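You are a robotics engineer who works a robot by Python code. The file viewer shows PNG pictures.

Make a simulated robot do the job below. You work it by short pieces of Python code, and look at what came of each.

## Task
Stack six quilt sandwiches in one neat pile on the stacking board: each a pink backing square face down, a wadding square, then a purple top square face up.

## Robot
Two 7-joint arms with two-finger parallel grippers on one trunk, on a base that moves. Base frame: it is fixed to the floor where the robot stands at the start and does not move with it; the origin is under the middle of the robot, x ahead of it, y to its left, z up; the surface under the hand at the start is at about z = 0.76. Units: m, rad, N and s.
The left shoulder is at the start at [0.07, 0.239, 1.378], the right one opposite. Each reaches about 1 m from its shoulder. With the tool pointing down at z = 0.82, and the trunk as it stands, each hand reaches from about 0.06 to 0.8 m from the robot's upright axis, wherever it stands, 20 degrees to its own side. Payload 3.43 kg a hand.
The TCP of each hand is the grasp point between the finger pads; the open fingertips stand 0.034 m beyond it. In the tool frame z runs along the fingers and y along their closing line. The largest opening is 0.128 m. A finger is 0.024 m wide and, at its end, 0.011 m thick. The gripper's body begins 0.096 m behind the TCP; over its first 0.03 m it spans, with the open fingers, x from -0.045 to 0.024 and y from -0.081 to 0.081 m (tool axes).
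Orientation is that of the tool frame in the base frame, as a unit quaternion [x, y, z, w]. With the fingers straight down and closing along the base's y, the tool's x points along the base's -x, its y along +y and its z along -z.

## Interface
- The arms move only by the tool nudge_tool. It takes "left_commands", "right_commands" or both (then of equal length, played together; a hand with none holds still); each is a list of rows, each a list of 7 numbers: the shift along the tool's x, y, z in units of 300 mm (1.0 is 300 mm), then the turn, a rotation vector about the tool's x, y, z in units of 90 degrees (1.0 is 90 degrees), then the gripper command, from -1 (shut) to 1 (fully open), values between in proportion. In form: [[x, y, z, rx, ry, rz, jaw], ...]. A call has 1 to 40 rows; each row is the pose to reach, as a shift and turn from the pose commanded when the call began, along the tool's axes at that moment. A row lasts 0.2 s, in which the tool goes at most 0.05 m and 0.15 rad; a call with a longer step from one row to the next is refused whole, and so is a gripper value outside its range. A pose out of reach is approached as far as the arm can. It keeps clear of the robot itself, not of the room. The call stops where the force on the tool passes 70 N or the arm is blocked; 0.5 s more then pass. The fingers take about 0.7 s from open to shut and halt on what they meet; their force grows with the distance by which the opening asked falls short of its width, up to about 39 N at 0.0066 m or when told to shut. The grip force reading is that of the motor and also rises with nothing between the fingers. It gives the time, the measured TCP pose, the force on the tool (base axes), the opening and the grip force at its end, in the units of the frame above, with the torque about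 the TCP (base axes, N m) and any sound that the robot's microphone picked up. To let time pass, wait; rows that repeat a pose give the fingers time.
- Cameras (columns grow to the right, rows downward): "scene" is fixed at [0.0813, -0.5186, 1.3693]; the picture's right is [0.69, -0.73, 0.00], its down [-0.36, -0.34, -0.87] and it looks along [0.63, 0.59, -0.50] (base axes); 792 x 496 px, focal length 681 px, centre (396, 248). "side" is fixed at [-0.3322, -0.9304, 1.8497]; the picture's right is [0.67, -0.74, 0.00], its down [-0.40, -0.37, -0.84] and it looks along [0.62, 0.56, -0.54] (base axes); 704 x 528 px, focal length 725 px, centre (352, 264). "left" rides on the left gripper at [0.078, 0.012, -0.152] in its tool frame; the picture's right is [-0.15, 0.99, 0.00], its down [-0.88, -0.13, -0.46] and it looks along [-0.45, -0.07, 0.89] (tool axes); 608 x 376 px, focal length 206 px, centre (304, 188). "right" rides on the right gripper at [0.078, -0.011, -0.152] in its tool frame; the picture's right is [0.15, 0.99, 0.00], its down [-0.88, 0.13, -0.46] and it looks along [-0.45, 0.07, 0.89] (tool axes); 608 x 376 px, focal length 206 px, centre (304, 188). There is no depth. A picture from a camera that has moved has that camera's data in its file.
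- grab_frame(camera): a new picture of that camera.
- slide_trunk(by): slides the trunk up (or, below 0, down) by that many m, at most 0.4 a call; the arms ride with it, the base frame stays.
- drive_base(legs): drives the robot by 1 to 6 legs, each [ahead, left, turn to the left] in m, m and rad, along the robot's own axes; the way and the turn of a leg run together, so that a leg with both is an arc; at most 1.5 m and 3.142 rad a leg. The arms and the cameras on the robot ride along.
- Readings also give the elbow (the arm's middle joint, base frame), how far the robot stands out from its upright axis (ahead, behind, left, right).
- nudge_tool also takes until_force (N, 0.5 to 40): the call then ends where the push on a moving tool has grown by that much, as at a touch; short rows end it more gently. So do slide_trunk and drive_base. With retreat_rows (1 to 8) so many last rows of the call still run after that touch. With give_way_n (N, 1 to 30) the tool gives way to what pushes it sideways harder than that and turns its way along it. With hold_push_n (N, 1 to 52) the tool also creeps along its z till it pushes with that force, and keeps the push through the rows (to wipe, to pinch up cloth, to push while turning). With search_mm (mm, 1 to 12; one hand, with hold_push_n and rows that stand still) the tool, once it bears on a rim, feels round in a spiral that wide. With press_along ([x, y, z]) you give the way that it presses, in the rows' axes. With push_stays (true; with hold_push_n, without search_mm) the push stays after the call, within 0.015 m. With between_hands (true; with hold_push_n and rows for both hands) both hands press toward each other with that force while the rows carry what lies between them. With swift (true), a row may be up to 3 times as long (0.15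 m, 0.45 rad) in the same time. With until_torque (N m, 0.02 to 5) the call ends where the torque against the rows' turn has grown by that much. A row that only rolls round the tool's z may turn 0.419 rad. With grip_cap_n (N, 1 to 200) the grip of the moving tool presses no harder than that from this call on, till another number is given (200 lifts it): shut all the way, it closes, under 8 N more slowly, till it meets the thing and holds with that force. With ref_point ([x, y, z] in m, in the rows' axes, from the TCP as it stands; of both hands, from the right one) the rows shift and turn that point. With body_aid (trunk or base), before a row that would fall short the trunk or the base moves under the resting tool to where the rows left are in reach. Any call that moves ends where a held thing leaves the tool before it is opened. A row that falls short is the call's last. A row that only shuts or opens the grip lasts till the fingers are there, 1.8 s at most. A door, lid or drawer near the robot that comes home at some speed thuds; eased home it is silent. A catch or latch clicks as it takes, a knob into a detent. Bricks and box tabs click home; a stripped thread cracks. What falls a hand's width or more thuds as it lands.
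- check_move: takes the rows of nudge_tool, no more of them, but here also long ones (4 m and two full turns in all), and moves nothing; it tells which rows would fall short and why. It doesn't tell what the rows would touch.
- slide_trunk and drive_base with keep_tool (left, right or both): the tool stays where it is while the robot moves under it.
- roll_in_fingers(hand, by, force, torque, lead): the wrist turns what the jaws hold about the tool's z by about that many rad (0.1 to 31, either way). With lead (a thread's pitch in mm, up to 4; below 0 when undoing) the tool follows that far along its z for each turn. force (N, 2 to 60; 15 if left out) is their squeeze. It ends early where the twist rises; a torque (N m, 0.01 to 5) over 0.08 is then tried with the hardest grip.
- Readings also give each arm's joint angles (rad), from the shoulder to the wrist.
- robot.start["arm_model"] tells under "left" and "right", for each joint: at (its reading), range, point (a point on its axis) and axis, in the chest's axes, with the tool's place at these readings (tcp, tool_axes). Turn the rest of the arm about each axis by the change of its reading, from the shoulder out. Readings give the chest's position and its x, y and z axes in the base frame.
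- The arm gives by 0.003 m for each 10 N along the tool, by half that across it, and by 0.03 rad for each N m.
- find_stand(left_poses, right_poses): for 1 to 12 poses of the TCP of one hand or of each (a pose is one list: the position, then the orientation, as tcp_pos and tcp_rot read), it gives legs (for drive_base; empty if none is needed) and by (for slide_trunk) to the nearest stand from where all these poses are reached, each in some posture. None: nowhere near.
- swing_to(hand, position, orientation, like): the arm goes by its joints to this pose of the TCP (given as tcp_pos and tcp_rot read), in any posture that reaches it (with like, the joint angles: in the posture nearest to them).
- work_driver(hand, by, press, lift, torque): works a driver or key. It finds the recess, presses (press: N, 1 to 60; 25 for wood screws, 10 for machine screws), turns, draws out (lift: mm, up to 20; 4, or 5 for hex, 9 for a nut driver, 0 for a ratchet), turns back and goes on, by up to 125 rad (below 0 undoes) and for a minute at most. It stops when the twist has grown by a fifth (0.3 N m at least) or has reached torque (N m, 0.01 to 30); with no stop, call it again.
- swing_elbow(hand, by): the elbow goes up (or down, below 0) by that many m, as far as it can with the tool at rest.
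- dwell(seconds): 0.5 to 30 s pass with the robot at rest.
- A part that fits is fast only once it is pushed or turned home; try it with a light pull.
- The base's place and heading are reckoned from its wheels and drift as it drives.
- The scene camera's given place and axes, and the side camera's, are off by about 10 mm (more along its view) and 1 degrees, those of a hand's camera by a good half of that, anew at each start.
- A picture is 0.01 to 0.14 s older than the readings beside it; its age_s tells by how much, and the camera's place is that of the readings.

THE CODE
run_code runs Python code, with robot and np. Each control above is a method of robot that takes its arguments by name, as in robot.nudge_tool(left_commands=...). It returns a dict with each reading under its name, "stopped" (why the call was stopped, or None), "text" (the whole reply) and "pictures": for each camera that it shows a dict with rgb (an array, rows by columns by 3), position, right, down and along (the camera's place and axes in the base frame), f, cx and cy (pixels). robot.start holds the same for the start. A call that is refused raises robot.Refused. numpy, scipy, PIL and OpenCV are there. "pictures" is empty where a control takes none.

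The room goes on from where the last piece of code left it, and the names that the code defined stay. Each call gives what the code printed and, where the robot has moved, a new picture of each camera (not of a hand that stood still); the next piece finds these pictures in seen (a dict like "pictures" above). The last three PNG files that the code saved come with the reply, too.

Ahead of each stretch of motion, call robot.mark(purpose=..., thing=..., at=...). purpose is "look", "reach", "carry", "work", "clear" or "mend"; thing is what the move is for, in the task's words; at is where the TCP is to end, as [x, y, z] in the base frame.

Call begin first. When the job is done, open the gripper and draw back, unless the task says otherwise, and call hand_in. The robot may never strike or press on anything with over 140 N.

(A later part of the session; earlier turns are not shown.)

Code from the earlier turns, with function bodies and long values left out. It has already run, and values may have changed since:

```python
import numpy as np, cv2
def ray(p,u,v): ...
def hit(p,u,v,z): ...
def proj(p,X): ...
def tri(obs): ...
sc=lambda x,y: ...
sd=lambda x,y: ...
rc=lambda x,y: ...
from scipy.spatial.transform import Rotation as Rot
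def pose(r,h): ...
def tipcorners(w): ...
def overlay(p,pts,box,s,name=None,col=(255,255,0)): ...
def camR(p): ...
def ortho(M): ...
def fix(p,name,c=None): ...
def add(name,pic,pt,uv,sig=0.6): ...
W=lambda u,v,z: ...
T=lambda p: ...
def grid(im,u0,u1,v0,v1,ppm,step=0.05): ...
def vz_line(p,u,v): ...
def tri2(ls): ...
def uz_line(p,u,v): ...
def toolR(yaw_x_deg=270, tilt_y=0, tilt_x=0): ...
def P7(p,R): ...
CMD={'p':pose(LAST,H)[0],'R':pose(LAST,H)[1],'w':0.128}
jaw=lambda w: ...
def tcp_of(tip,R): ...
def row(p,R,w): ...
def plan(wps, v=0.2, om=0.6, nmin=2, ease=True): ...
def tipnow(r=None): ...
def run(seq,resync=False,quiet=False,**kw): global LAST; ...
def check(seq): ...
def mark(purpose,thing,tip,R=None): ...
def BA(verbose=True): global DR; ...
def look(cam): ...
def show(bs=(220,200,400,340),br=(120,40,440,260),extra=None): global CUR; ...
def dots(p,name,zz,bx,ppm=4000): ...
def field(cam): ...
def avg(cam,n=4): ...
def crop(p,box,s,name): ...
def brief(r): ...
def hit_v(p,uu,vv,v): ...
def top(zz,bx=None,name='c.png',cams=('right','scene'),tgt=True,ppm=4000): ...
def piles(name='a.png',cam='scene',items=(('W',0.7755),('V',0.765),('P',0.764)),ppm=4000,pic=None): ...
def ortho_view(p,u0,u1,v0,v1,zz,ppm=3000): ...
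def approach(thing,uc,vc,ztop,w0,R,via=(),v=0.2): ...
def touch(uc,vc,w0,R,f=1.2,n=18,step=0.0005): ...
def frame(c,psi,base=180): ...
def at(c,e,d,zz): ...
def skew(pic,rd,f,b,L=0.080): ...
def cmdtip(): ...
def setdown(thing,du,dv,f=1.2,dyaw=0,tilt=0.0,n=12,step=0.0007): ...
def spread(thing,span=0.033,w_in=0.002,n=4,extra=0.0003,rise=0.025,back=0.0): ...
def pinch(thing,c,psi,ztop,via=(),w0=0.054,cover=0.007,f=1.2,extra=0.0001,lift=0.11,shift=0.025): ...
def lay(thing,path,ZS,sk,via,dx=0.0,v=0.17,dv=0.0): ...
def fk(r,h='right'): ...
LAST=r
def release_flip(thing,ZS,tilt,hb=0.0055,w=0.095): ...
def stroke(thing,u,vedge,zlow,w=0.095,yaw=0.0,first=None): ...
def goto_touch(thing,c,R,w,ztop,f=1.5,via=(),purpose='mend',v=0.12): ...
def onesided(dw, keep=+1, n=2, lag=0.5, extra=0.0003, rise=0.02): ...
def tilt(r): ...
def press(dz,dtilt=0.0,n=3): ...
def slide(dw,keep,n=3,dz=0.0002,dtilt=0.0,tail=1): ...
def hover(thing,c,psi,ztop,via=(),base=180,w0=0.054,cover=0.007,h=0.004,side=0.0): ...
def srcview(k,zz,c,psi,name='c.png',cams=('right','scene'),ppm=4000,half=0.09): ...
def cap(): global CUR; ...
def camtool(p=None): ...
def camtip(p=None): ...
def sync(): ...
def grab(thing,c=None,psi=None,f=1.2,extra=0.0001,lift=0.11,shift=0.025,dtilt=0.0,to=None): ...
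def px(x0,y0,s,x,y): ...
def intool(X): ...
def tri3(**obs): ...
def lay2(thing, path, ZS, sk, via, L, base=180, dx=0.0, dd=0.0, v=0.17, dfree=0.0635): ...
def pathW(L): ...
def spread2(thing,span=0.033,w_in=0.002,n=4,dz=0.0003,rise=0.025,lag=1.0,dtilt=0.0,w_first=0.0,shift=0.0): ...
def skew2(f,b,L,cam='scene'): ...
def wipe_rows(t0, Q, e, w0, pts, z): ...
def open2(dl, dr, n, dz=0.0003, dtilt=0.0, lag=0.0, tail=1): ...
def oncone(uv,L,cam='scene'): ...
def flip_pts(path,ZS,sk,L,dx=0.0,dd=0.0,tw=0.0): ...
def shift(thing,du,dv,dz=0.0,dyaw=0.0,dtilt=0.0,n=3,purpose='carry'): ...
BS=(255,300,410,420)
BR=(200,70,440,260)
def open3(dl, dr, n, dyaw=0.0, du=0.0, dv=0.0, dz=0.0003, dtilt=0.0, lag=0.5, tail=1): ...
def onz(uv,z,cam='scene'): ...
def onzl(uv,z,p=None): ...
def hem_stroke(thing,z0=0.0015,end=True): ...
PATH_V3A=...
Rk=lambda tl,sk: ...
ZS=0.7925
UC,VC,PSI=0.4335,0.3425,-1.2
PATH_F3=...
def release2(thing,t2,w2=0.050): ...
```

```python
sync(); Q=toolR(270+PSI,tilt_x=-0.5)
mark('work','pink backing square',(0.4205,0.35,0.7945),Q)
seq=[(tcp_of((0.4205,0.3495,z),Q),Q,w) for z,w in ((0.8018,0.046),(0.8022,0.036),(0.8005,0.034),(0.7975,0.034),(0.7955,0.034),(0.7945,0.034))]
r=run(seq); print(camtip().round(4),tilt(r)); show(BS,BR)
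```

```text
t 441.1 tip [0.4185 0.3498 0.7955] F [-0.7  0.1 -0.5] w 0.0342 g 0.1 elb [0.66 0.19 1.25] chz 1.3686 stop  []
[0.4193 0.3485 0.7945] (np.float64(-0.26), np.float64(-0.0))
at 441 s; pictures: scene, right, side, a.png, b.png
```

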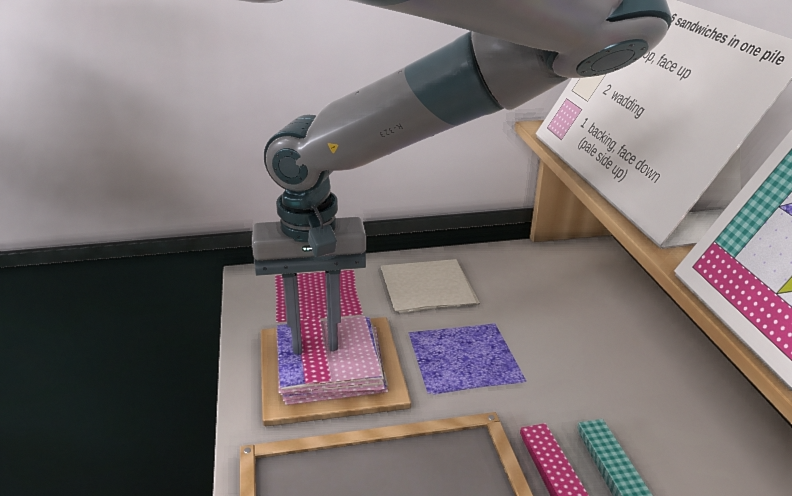

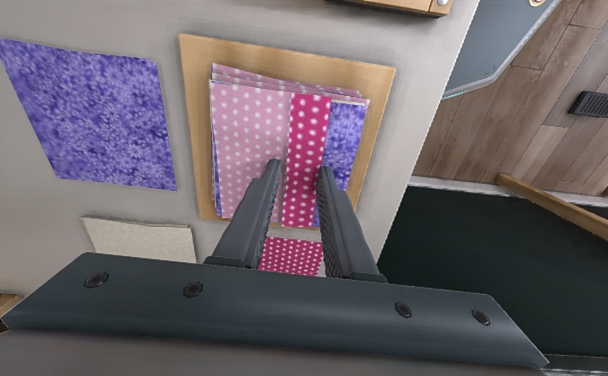

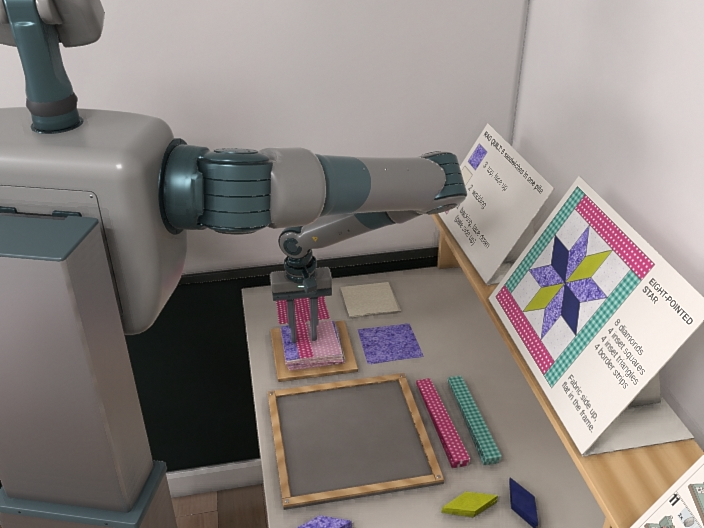

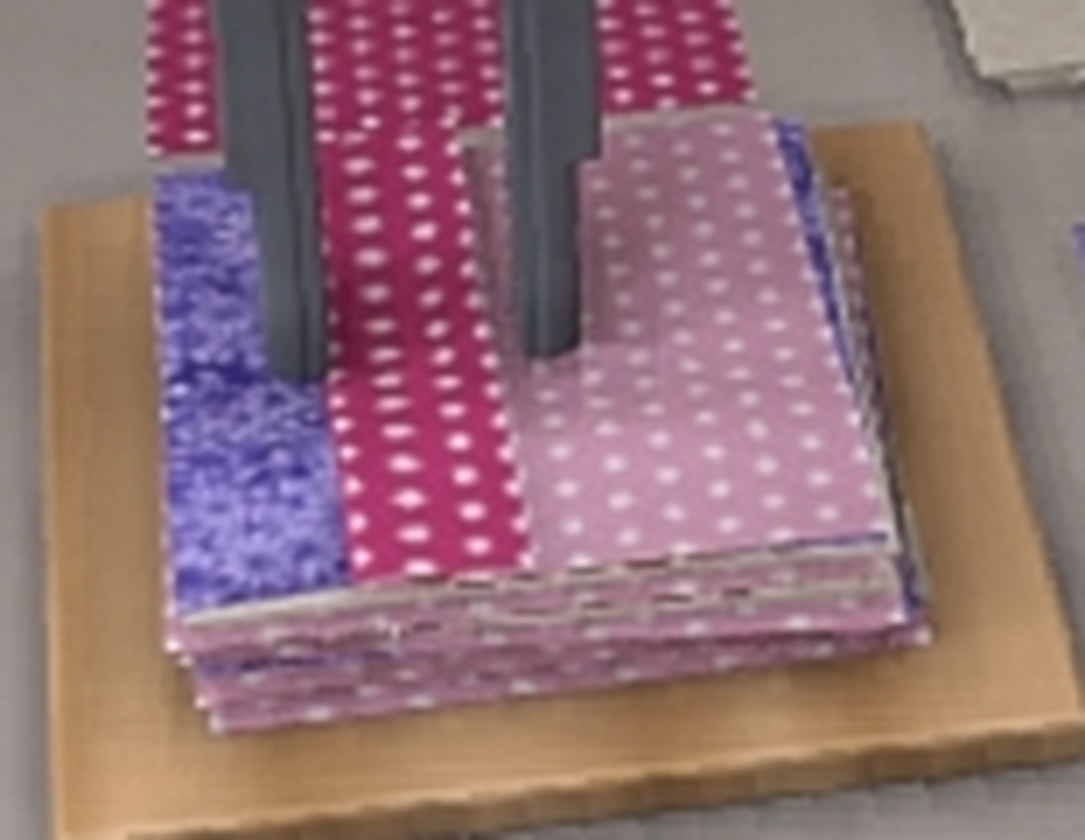

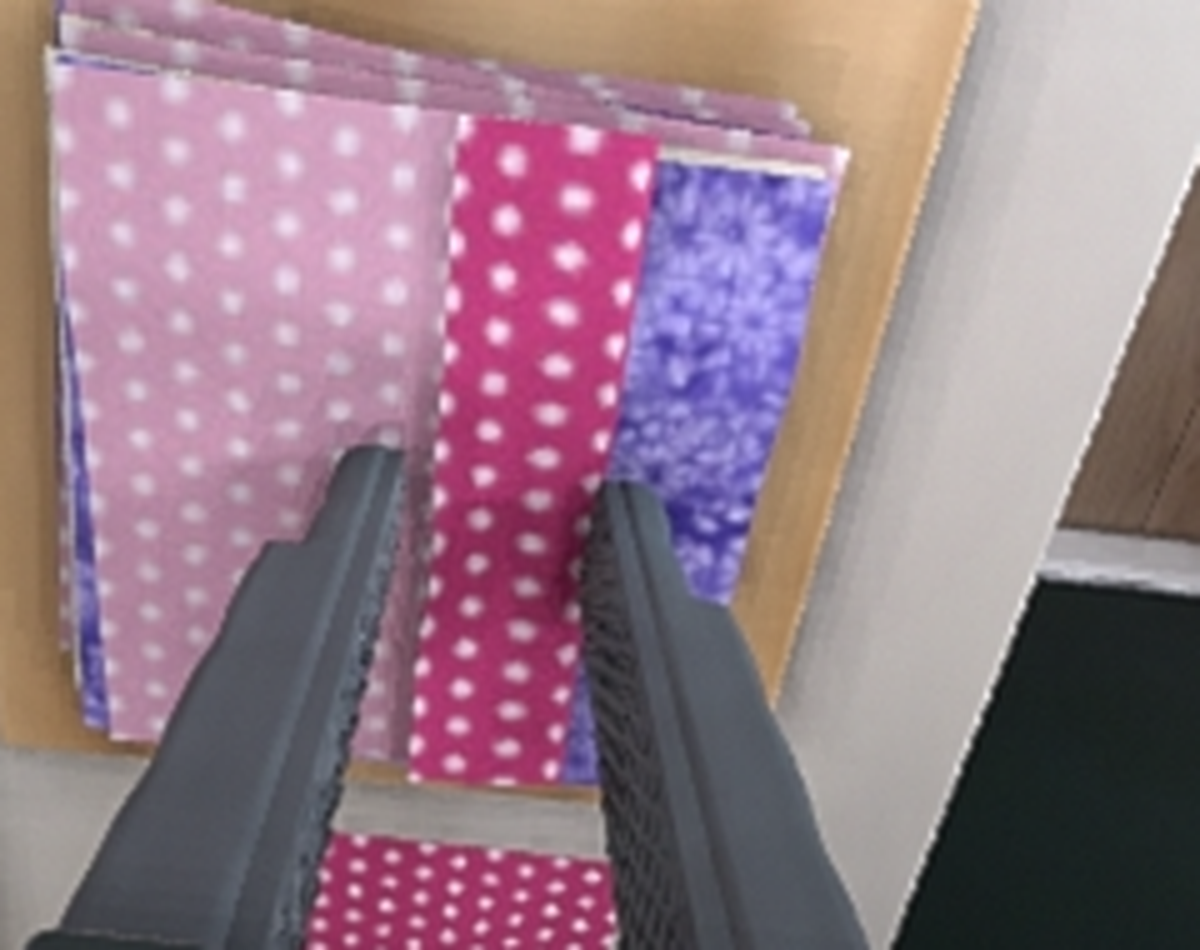

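```python
S=lambda x,y:(255+x/7,300+y/7); Rr=lambda x,y:(200+x/5,70+y/5)
for nm,a,b in (('right corner',S(530,567),Rr(459,115)),('left corner',S(456,128),Rr(410,778))):
    try: print(nm,tri3({'scene':a,'right':b}))
    except Exception as e: print(e)
print(LAST['right_force'],LAST['right_torque'])
```

```text
tri3() takes 0 positional arguments but 1 was given
tri3() takes 0 positional arguments but 1 was given
[-0.5, 0.5, -0.5] [0.05, 0.02, 0.0]
at 441 s; pictures: none, as the robot has not moved
```

```python
tri3(scene=px(255,300,7,530,567),right=px(200,70,5,459,115))
tri3(scene=px(255,300,7,456,128),right=px(200,70,5,410,778))
tri3(scene=px(255,300,7,886,536),right=px(200,70,5,55,64))
tri3(scene=px(255,300,7,772,114),right=px(200,70,5,112,738))
crop(CUR['scene'],(290,305,360,395),12,'a.png')
```

```text
table [0.4317 0.2819 0.7924] tool [ 0.0663 -0.014   0.0023] [array([ 0.9, -0.1]), array([1.5, 0.3])]
table [0.4294 0.4079 0.7954] tool [-0.0596 -0.0086 -0.001 ] [array([ 0.3, -0. ]), array([0.4, 0.1])]
table [0.4945 0.2829 0.7895] tool [ 0.0637 -0.0768  0.005 ] [array([ 0.6, -0.3]), array([ 1.1, -0.1])]
table [0.492  0.4085 0.7908] tool [-0.0618 -0.0712  0.0034] [array([ 0.2, -0.1]), array([ 0.3, -0.1])]
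at 441 s; pictures: a.png
```

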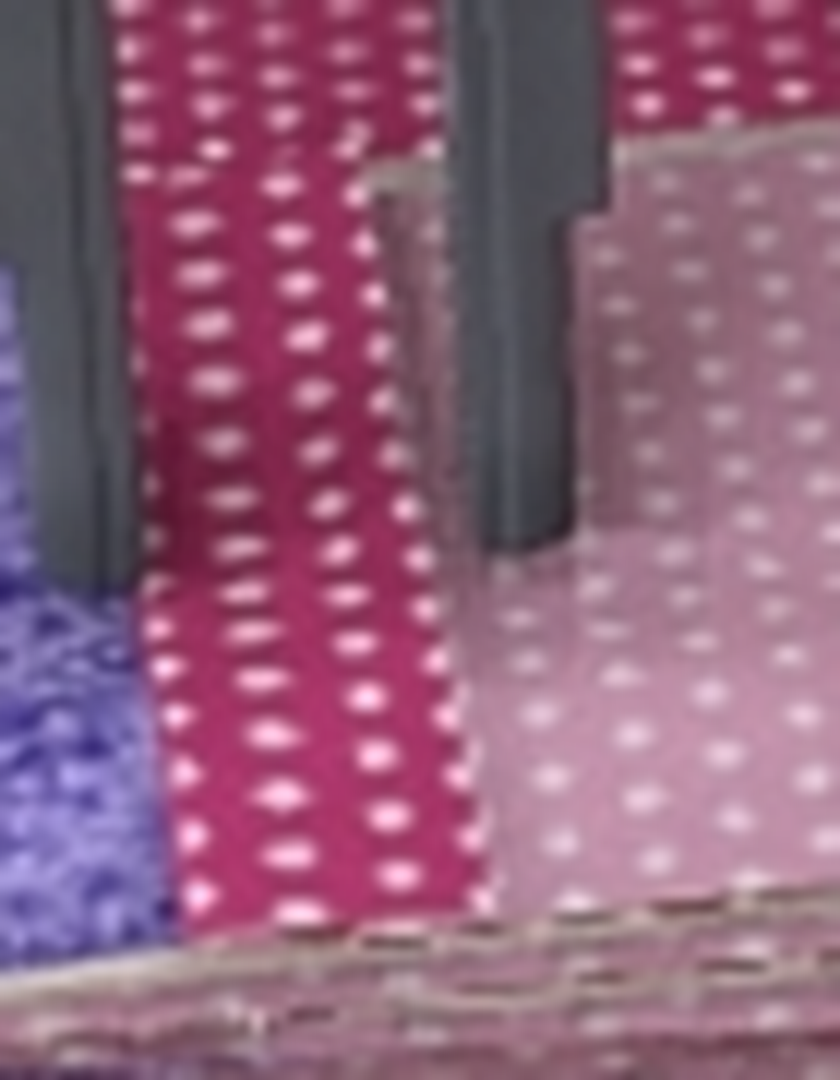

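```python
t0=cmdtip(); Q=CMD['R']@Rot.from_euler('x',-0.3,degrees=True).as_matrix()
r=run([(tcp_of(t0+[0.0008,0,-0.0009],Q),Q,0.034)]*2); print(camtip().round(4),tilt(r),r['right_torque']); show(BS,BR)
```

```text
t 441.6 tip [0.4165 0.3504 0.7938] F [ 0.1 -0.3  0.1] w 0.0342 g 0.1 elb [0.66 0.19 1.25] chz 1.3686 stop  []
[0.4187 0.3491 0.7941] (np.float64(-0.82), np.float64(-0.11)) [0.02, -0.04, -0.02]
at 442 s; pictures: scene, side, a.png, b.png
```

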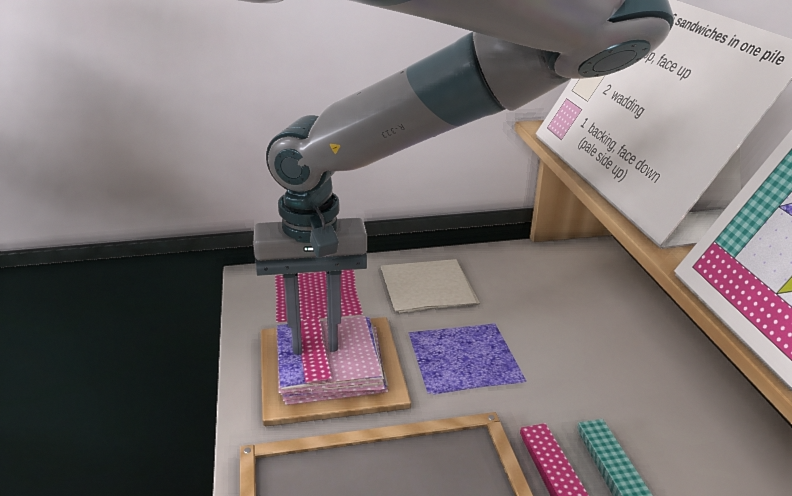

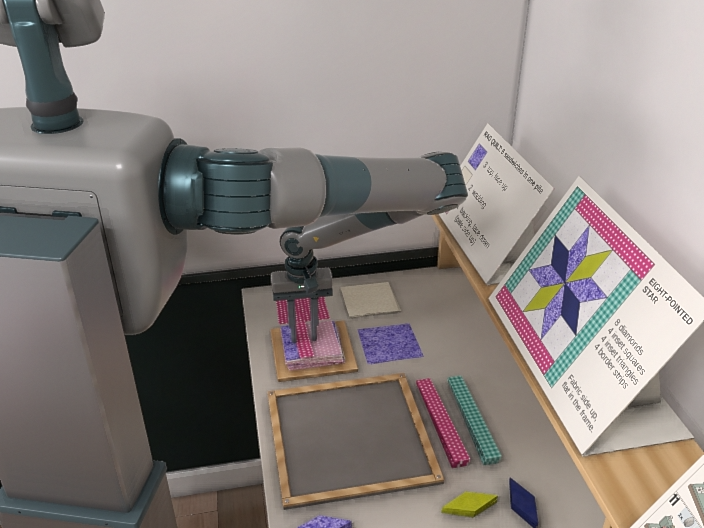

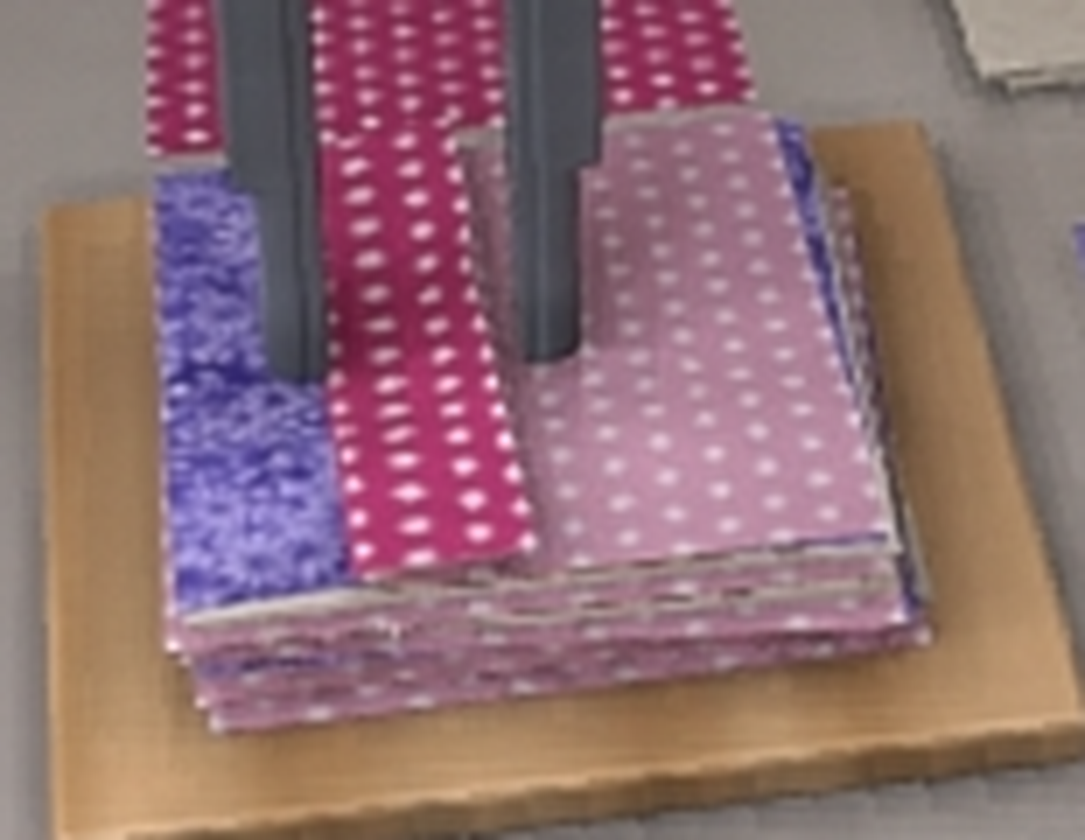

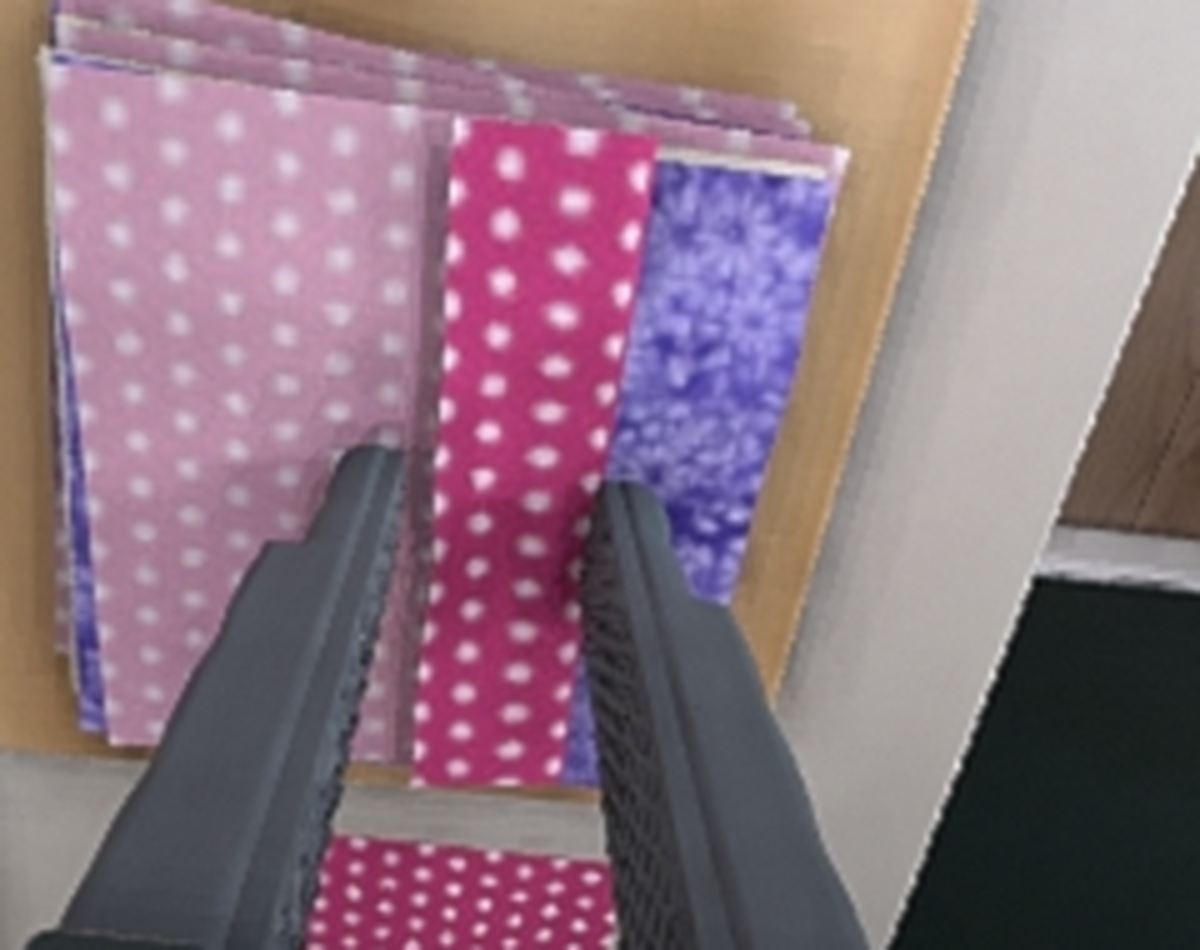

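```python
r=hem_stroke('pink backing square',z0=0.0007); print(camtip().round(4),tilt(r)); show(BS,BR)
```

```text
t 444.2 tip [0.3667 0.3503 0.8072] F [-0.4 -0.3  0.4] w 0.0265 g 0.0 elb [0.63 0.22 1.24] chz 1.3687 stop  []
[0.3666 0.3514 0.8095] (np.float64(-0.87), np.float64(-0.21))
at 444 s; pictures: scene, right, side, a.png, b.png
```

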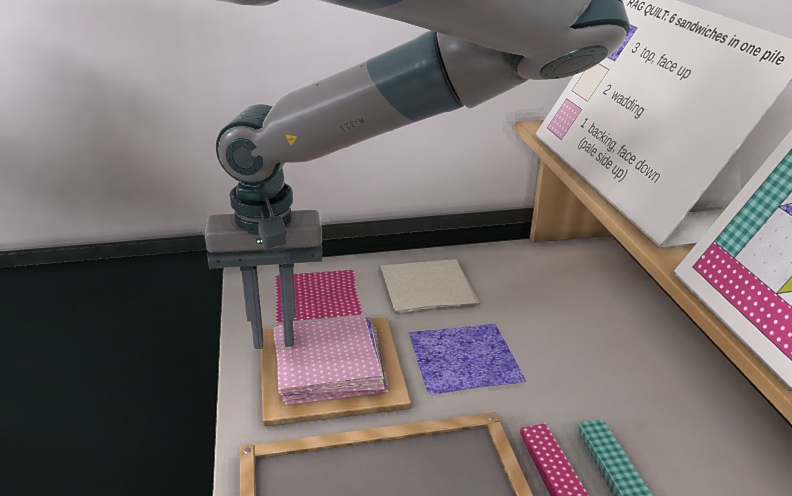

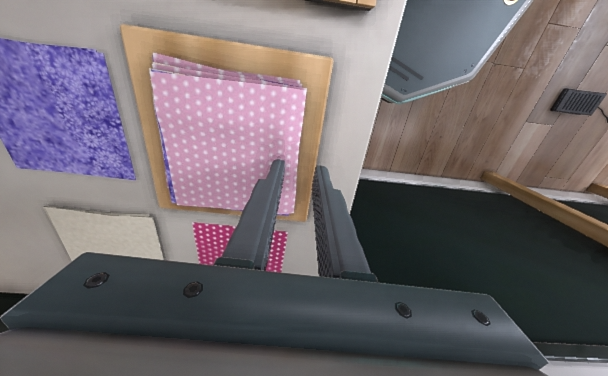

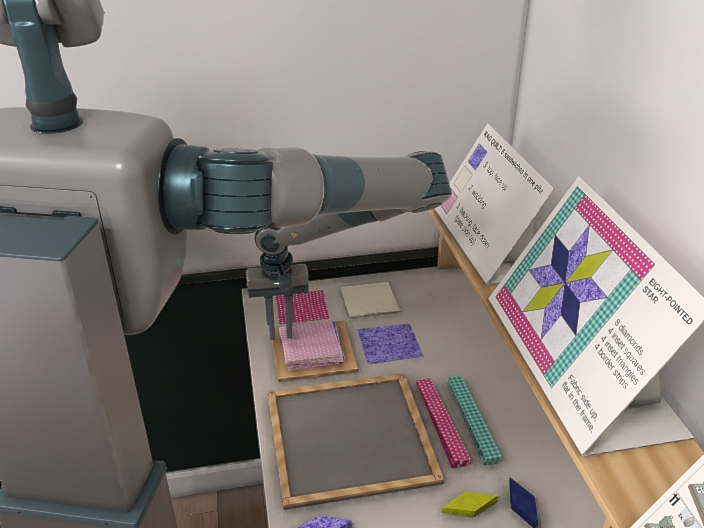

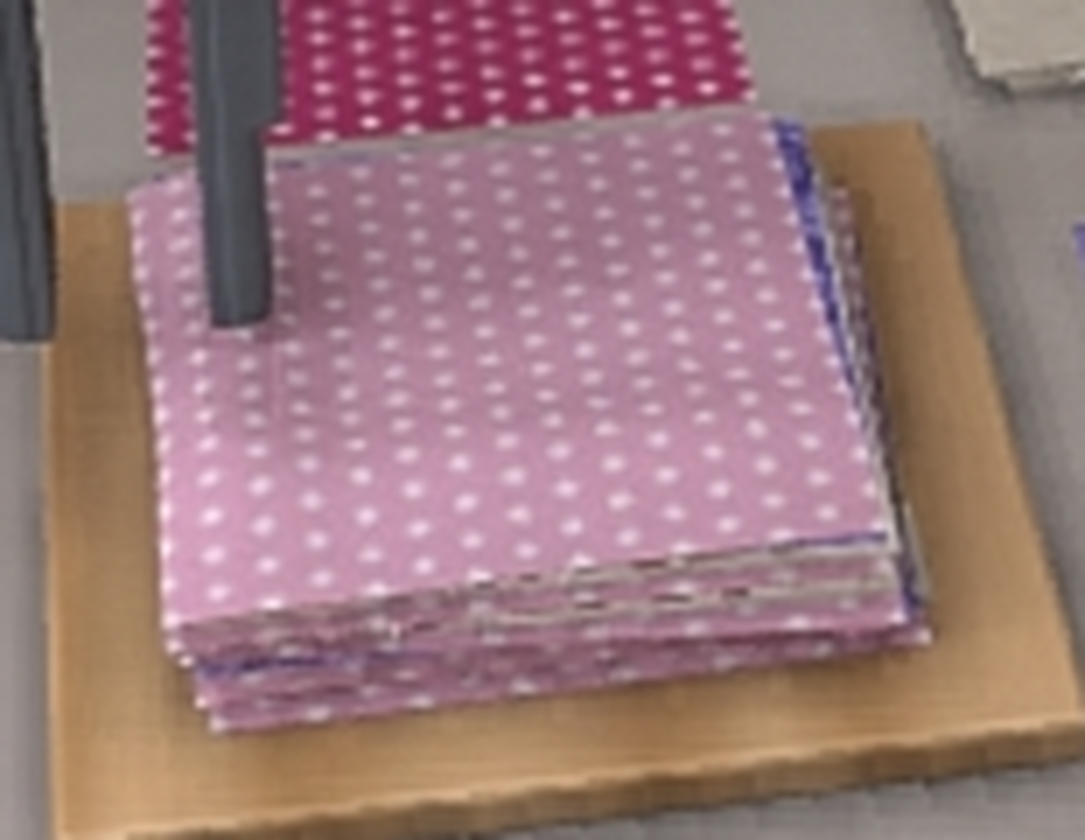

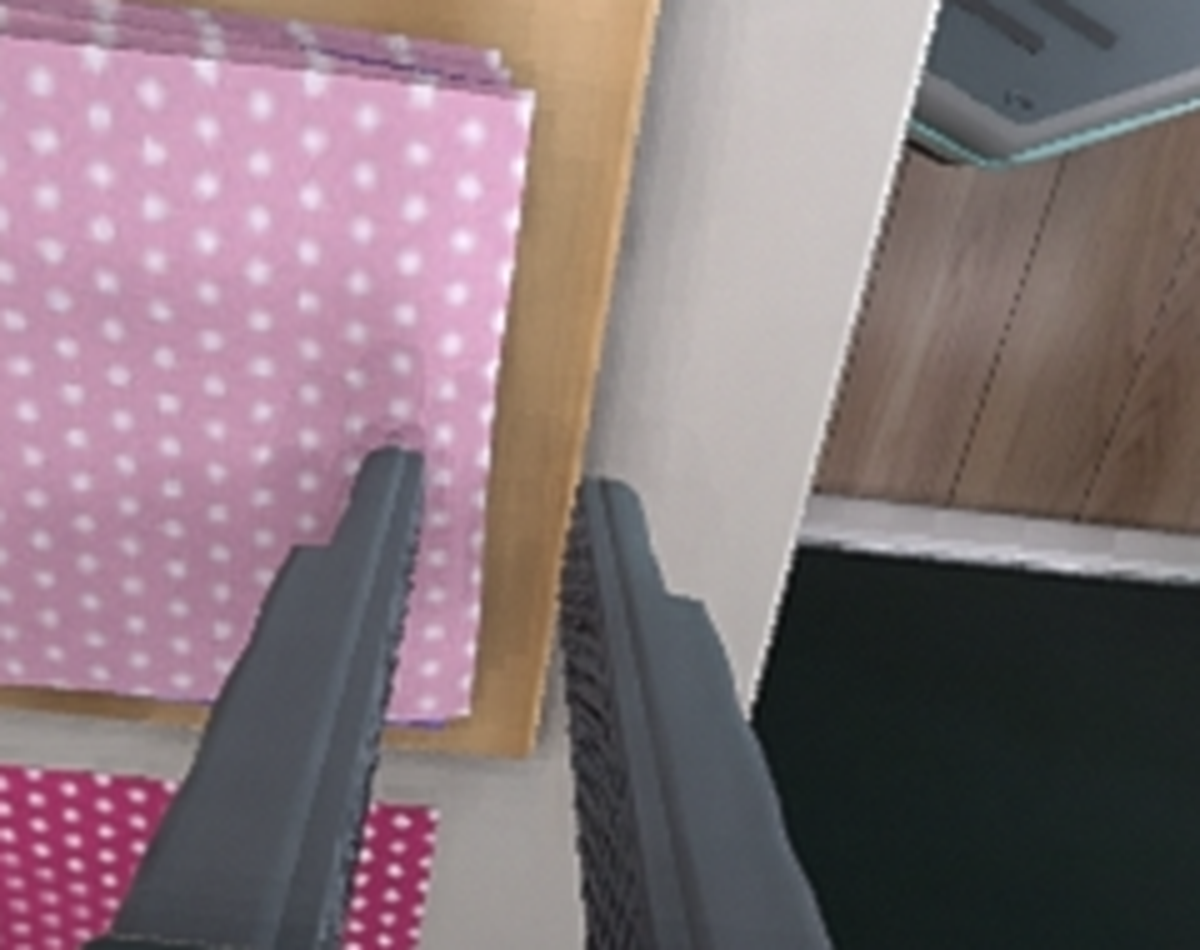

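```python
ZS=0.7937
piles('a.png',pic=avg('scene'),items=(('W',0.764),('V',0.761),('P',0.760)))
top(0.792)
```

```text
at 444 s; pictures: a.png, c.png
```

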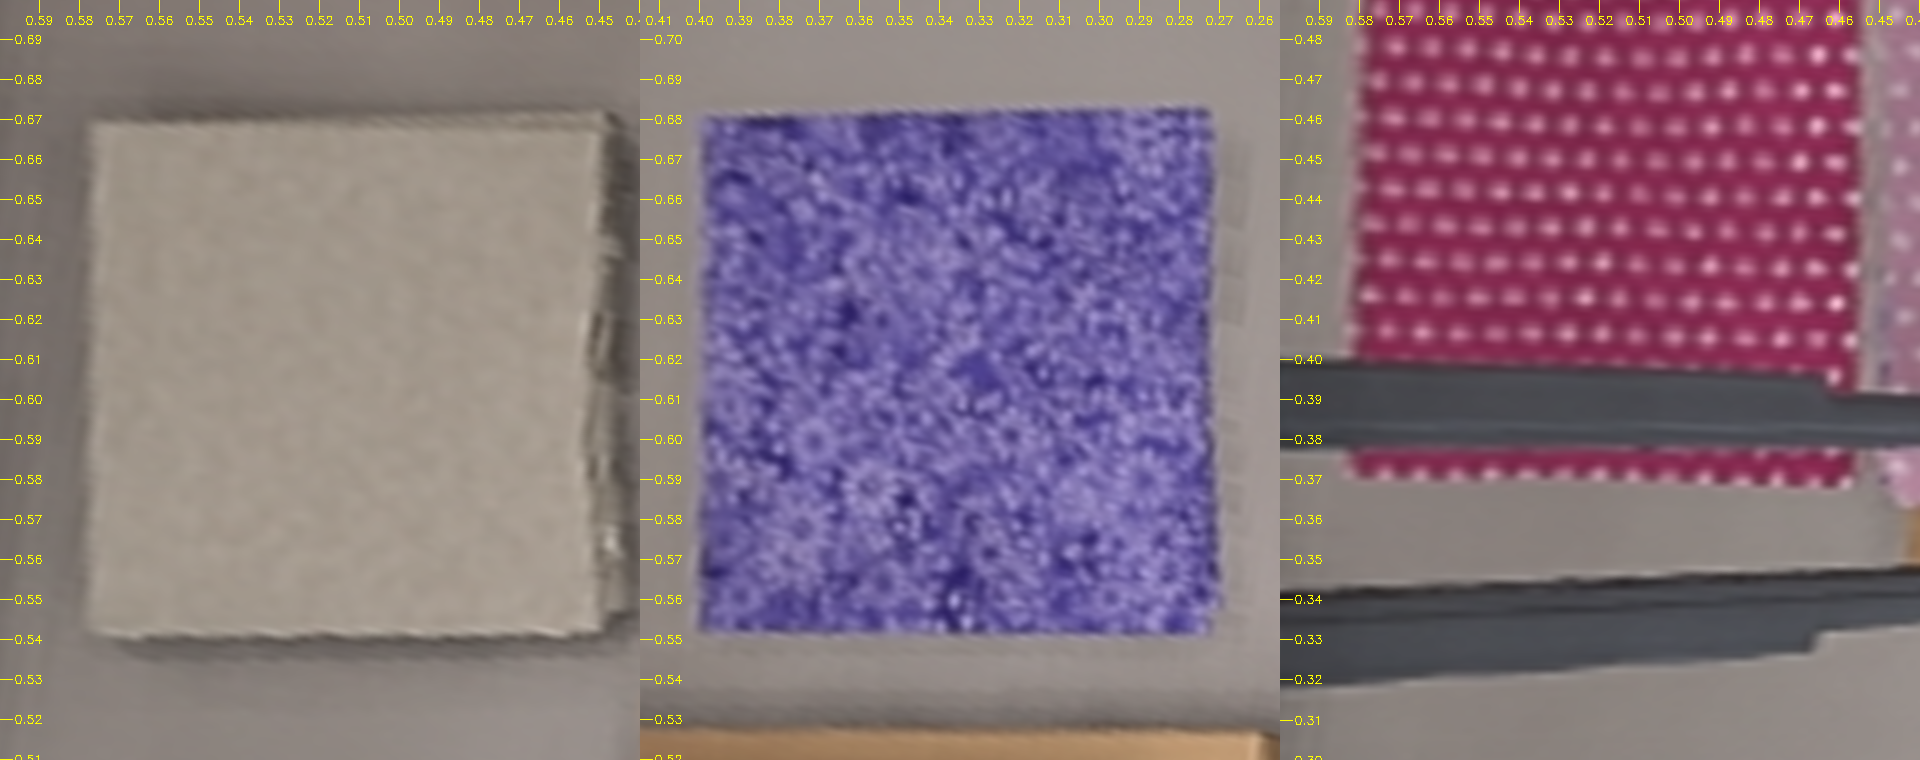

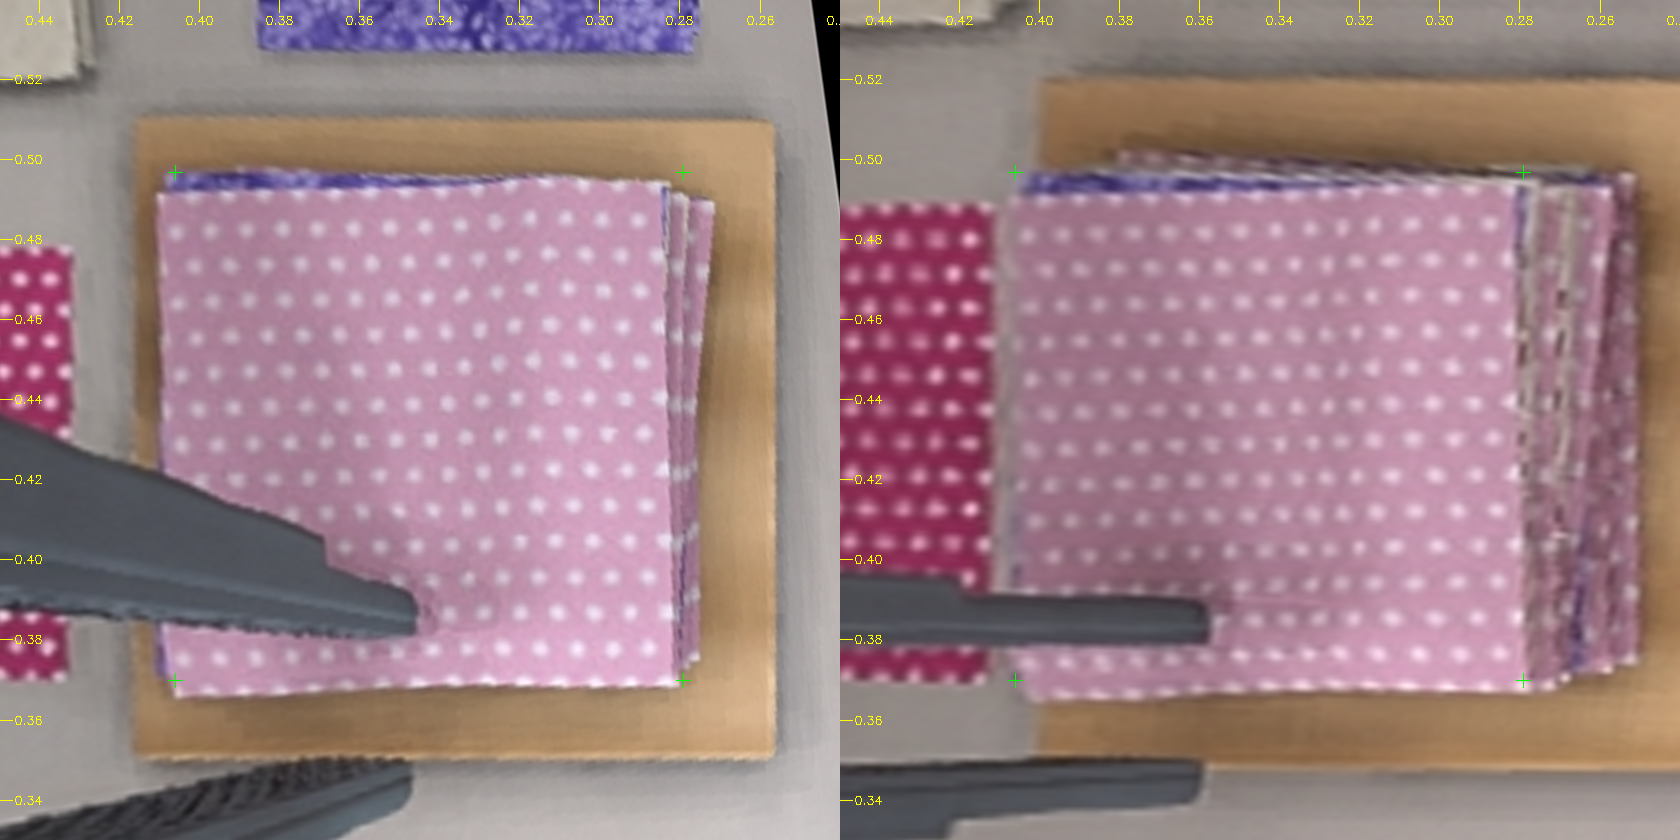

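```python
c=(0.6048,0.5135); psi=-0.6
hover('wadding square',c,psi,0.766,via=[((0.41,0.38,0.828),toolR(250)),((0.55,0.465,0.817),toolR(197))])
cap(); srcview(0,0.7635,c,psi,'c.png'); print(camtip().round(4))
```

```text
t 447.7 tip [0.6036 0.4849 0.7721] F [-0.32 -1.24  0.5 ] w 0.0544 g 0.0 elb [0.64 0.2  1.22] chz 1.3728 stop  []
aim [0.6045 0.484  0.766 ] tilt (np.float64(-0.25), np.float64(0.04))
[0.6034 0.4842 0.7722]
at 448 s; pictures: scene, right, side, c.png
```

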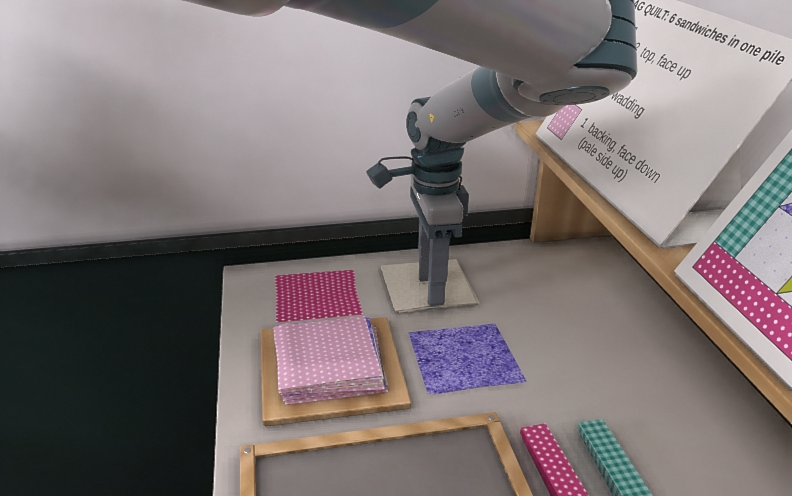

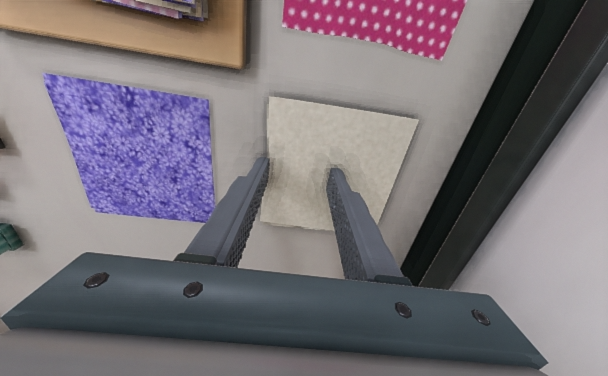

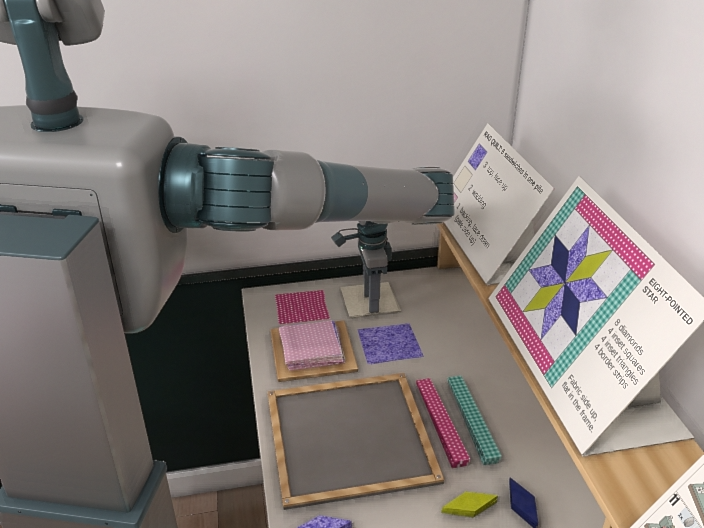

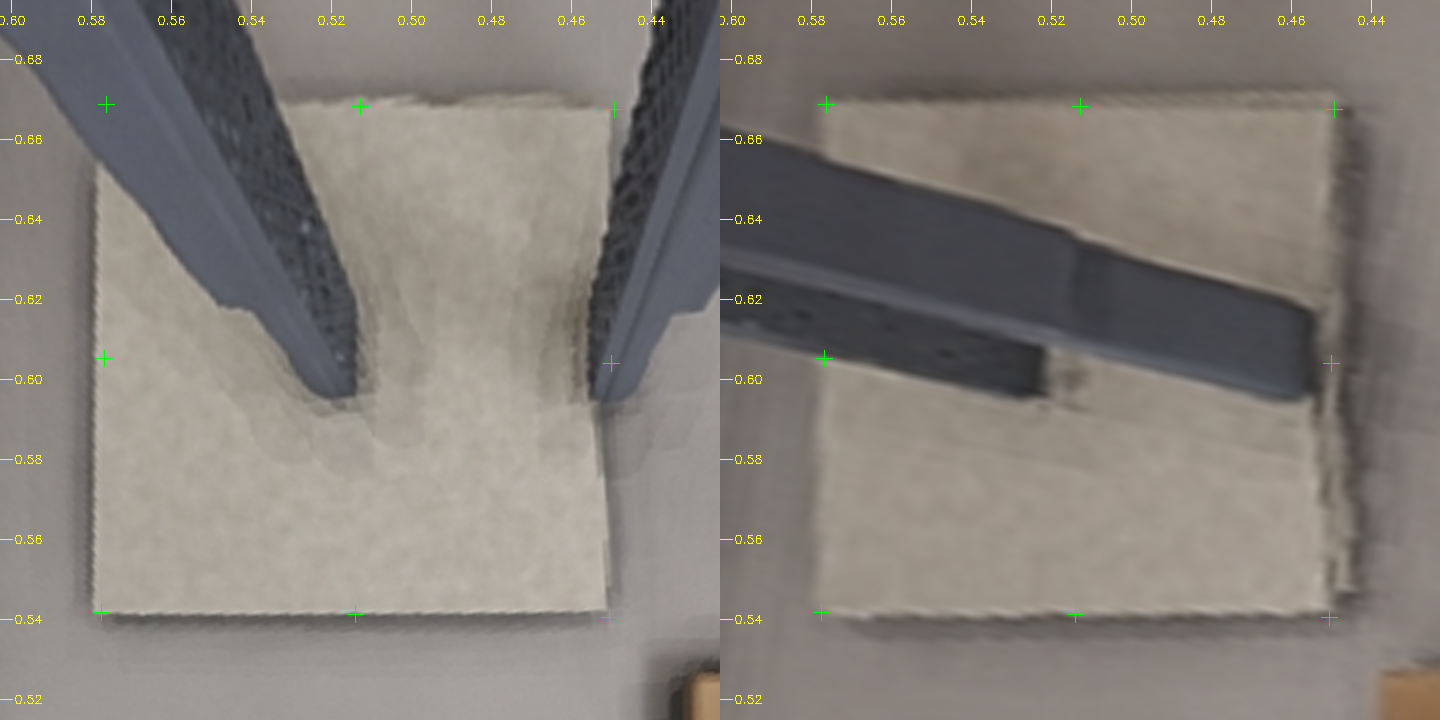

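```python
ok=grab('wadding square',(0.605,0.516),-0.1,f=1.5,extra=0.0002,lift=0.135,dtilt=0.05)
show((330,150,520,340),(150,60,460,300),extra=(320,200,450,340))
```

```text
t 449.9 tip [0.6054 0.4877 0.7663] F [-0.62  0.16  0.2 ] w 0.0544 g 0.1 elb [0.64 0.2  1.22] chz 1.3727 stop stopped in row 9 (right hand): the force on the tool changed by as muc []
tilt (np.float64(-0.36), np.float64(-0.0))
t 457.1 tip [0.606  0.4876 0.7663] F [ 1.16 -0.38  1.8 ] w 0.0068 g 19.6 elb [0.64 0.2  1.21] chz 1.3728 stop  []
t 458.6 tip [0.606  0.5122 0.8993] F [-0.26 -0.32  0.6 ] w 0.0068 g 19.4 elb [0.66 0.2  1.29] chz 1.3727 stop  []
at 459 s; pictures: scene, right, side, a.png, b.png, c.png
```

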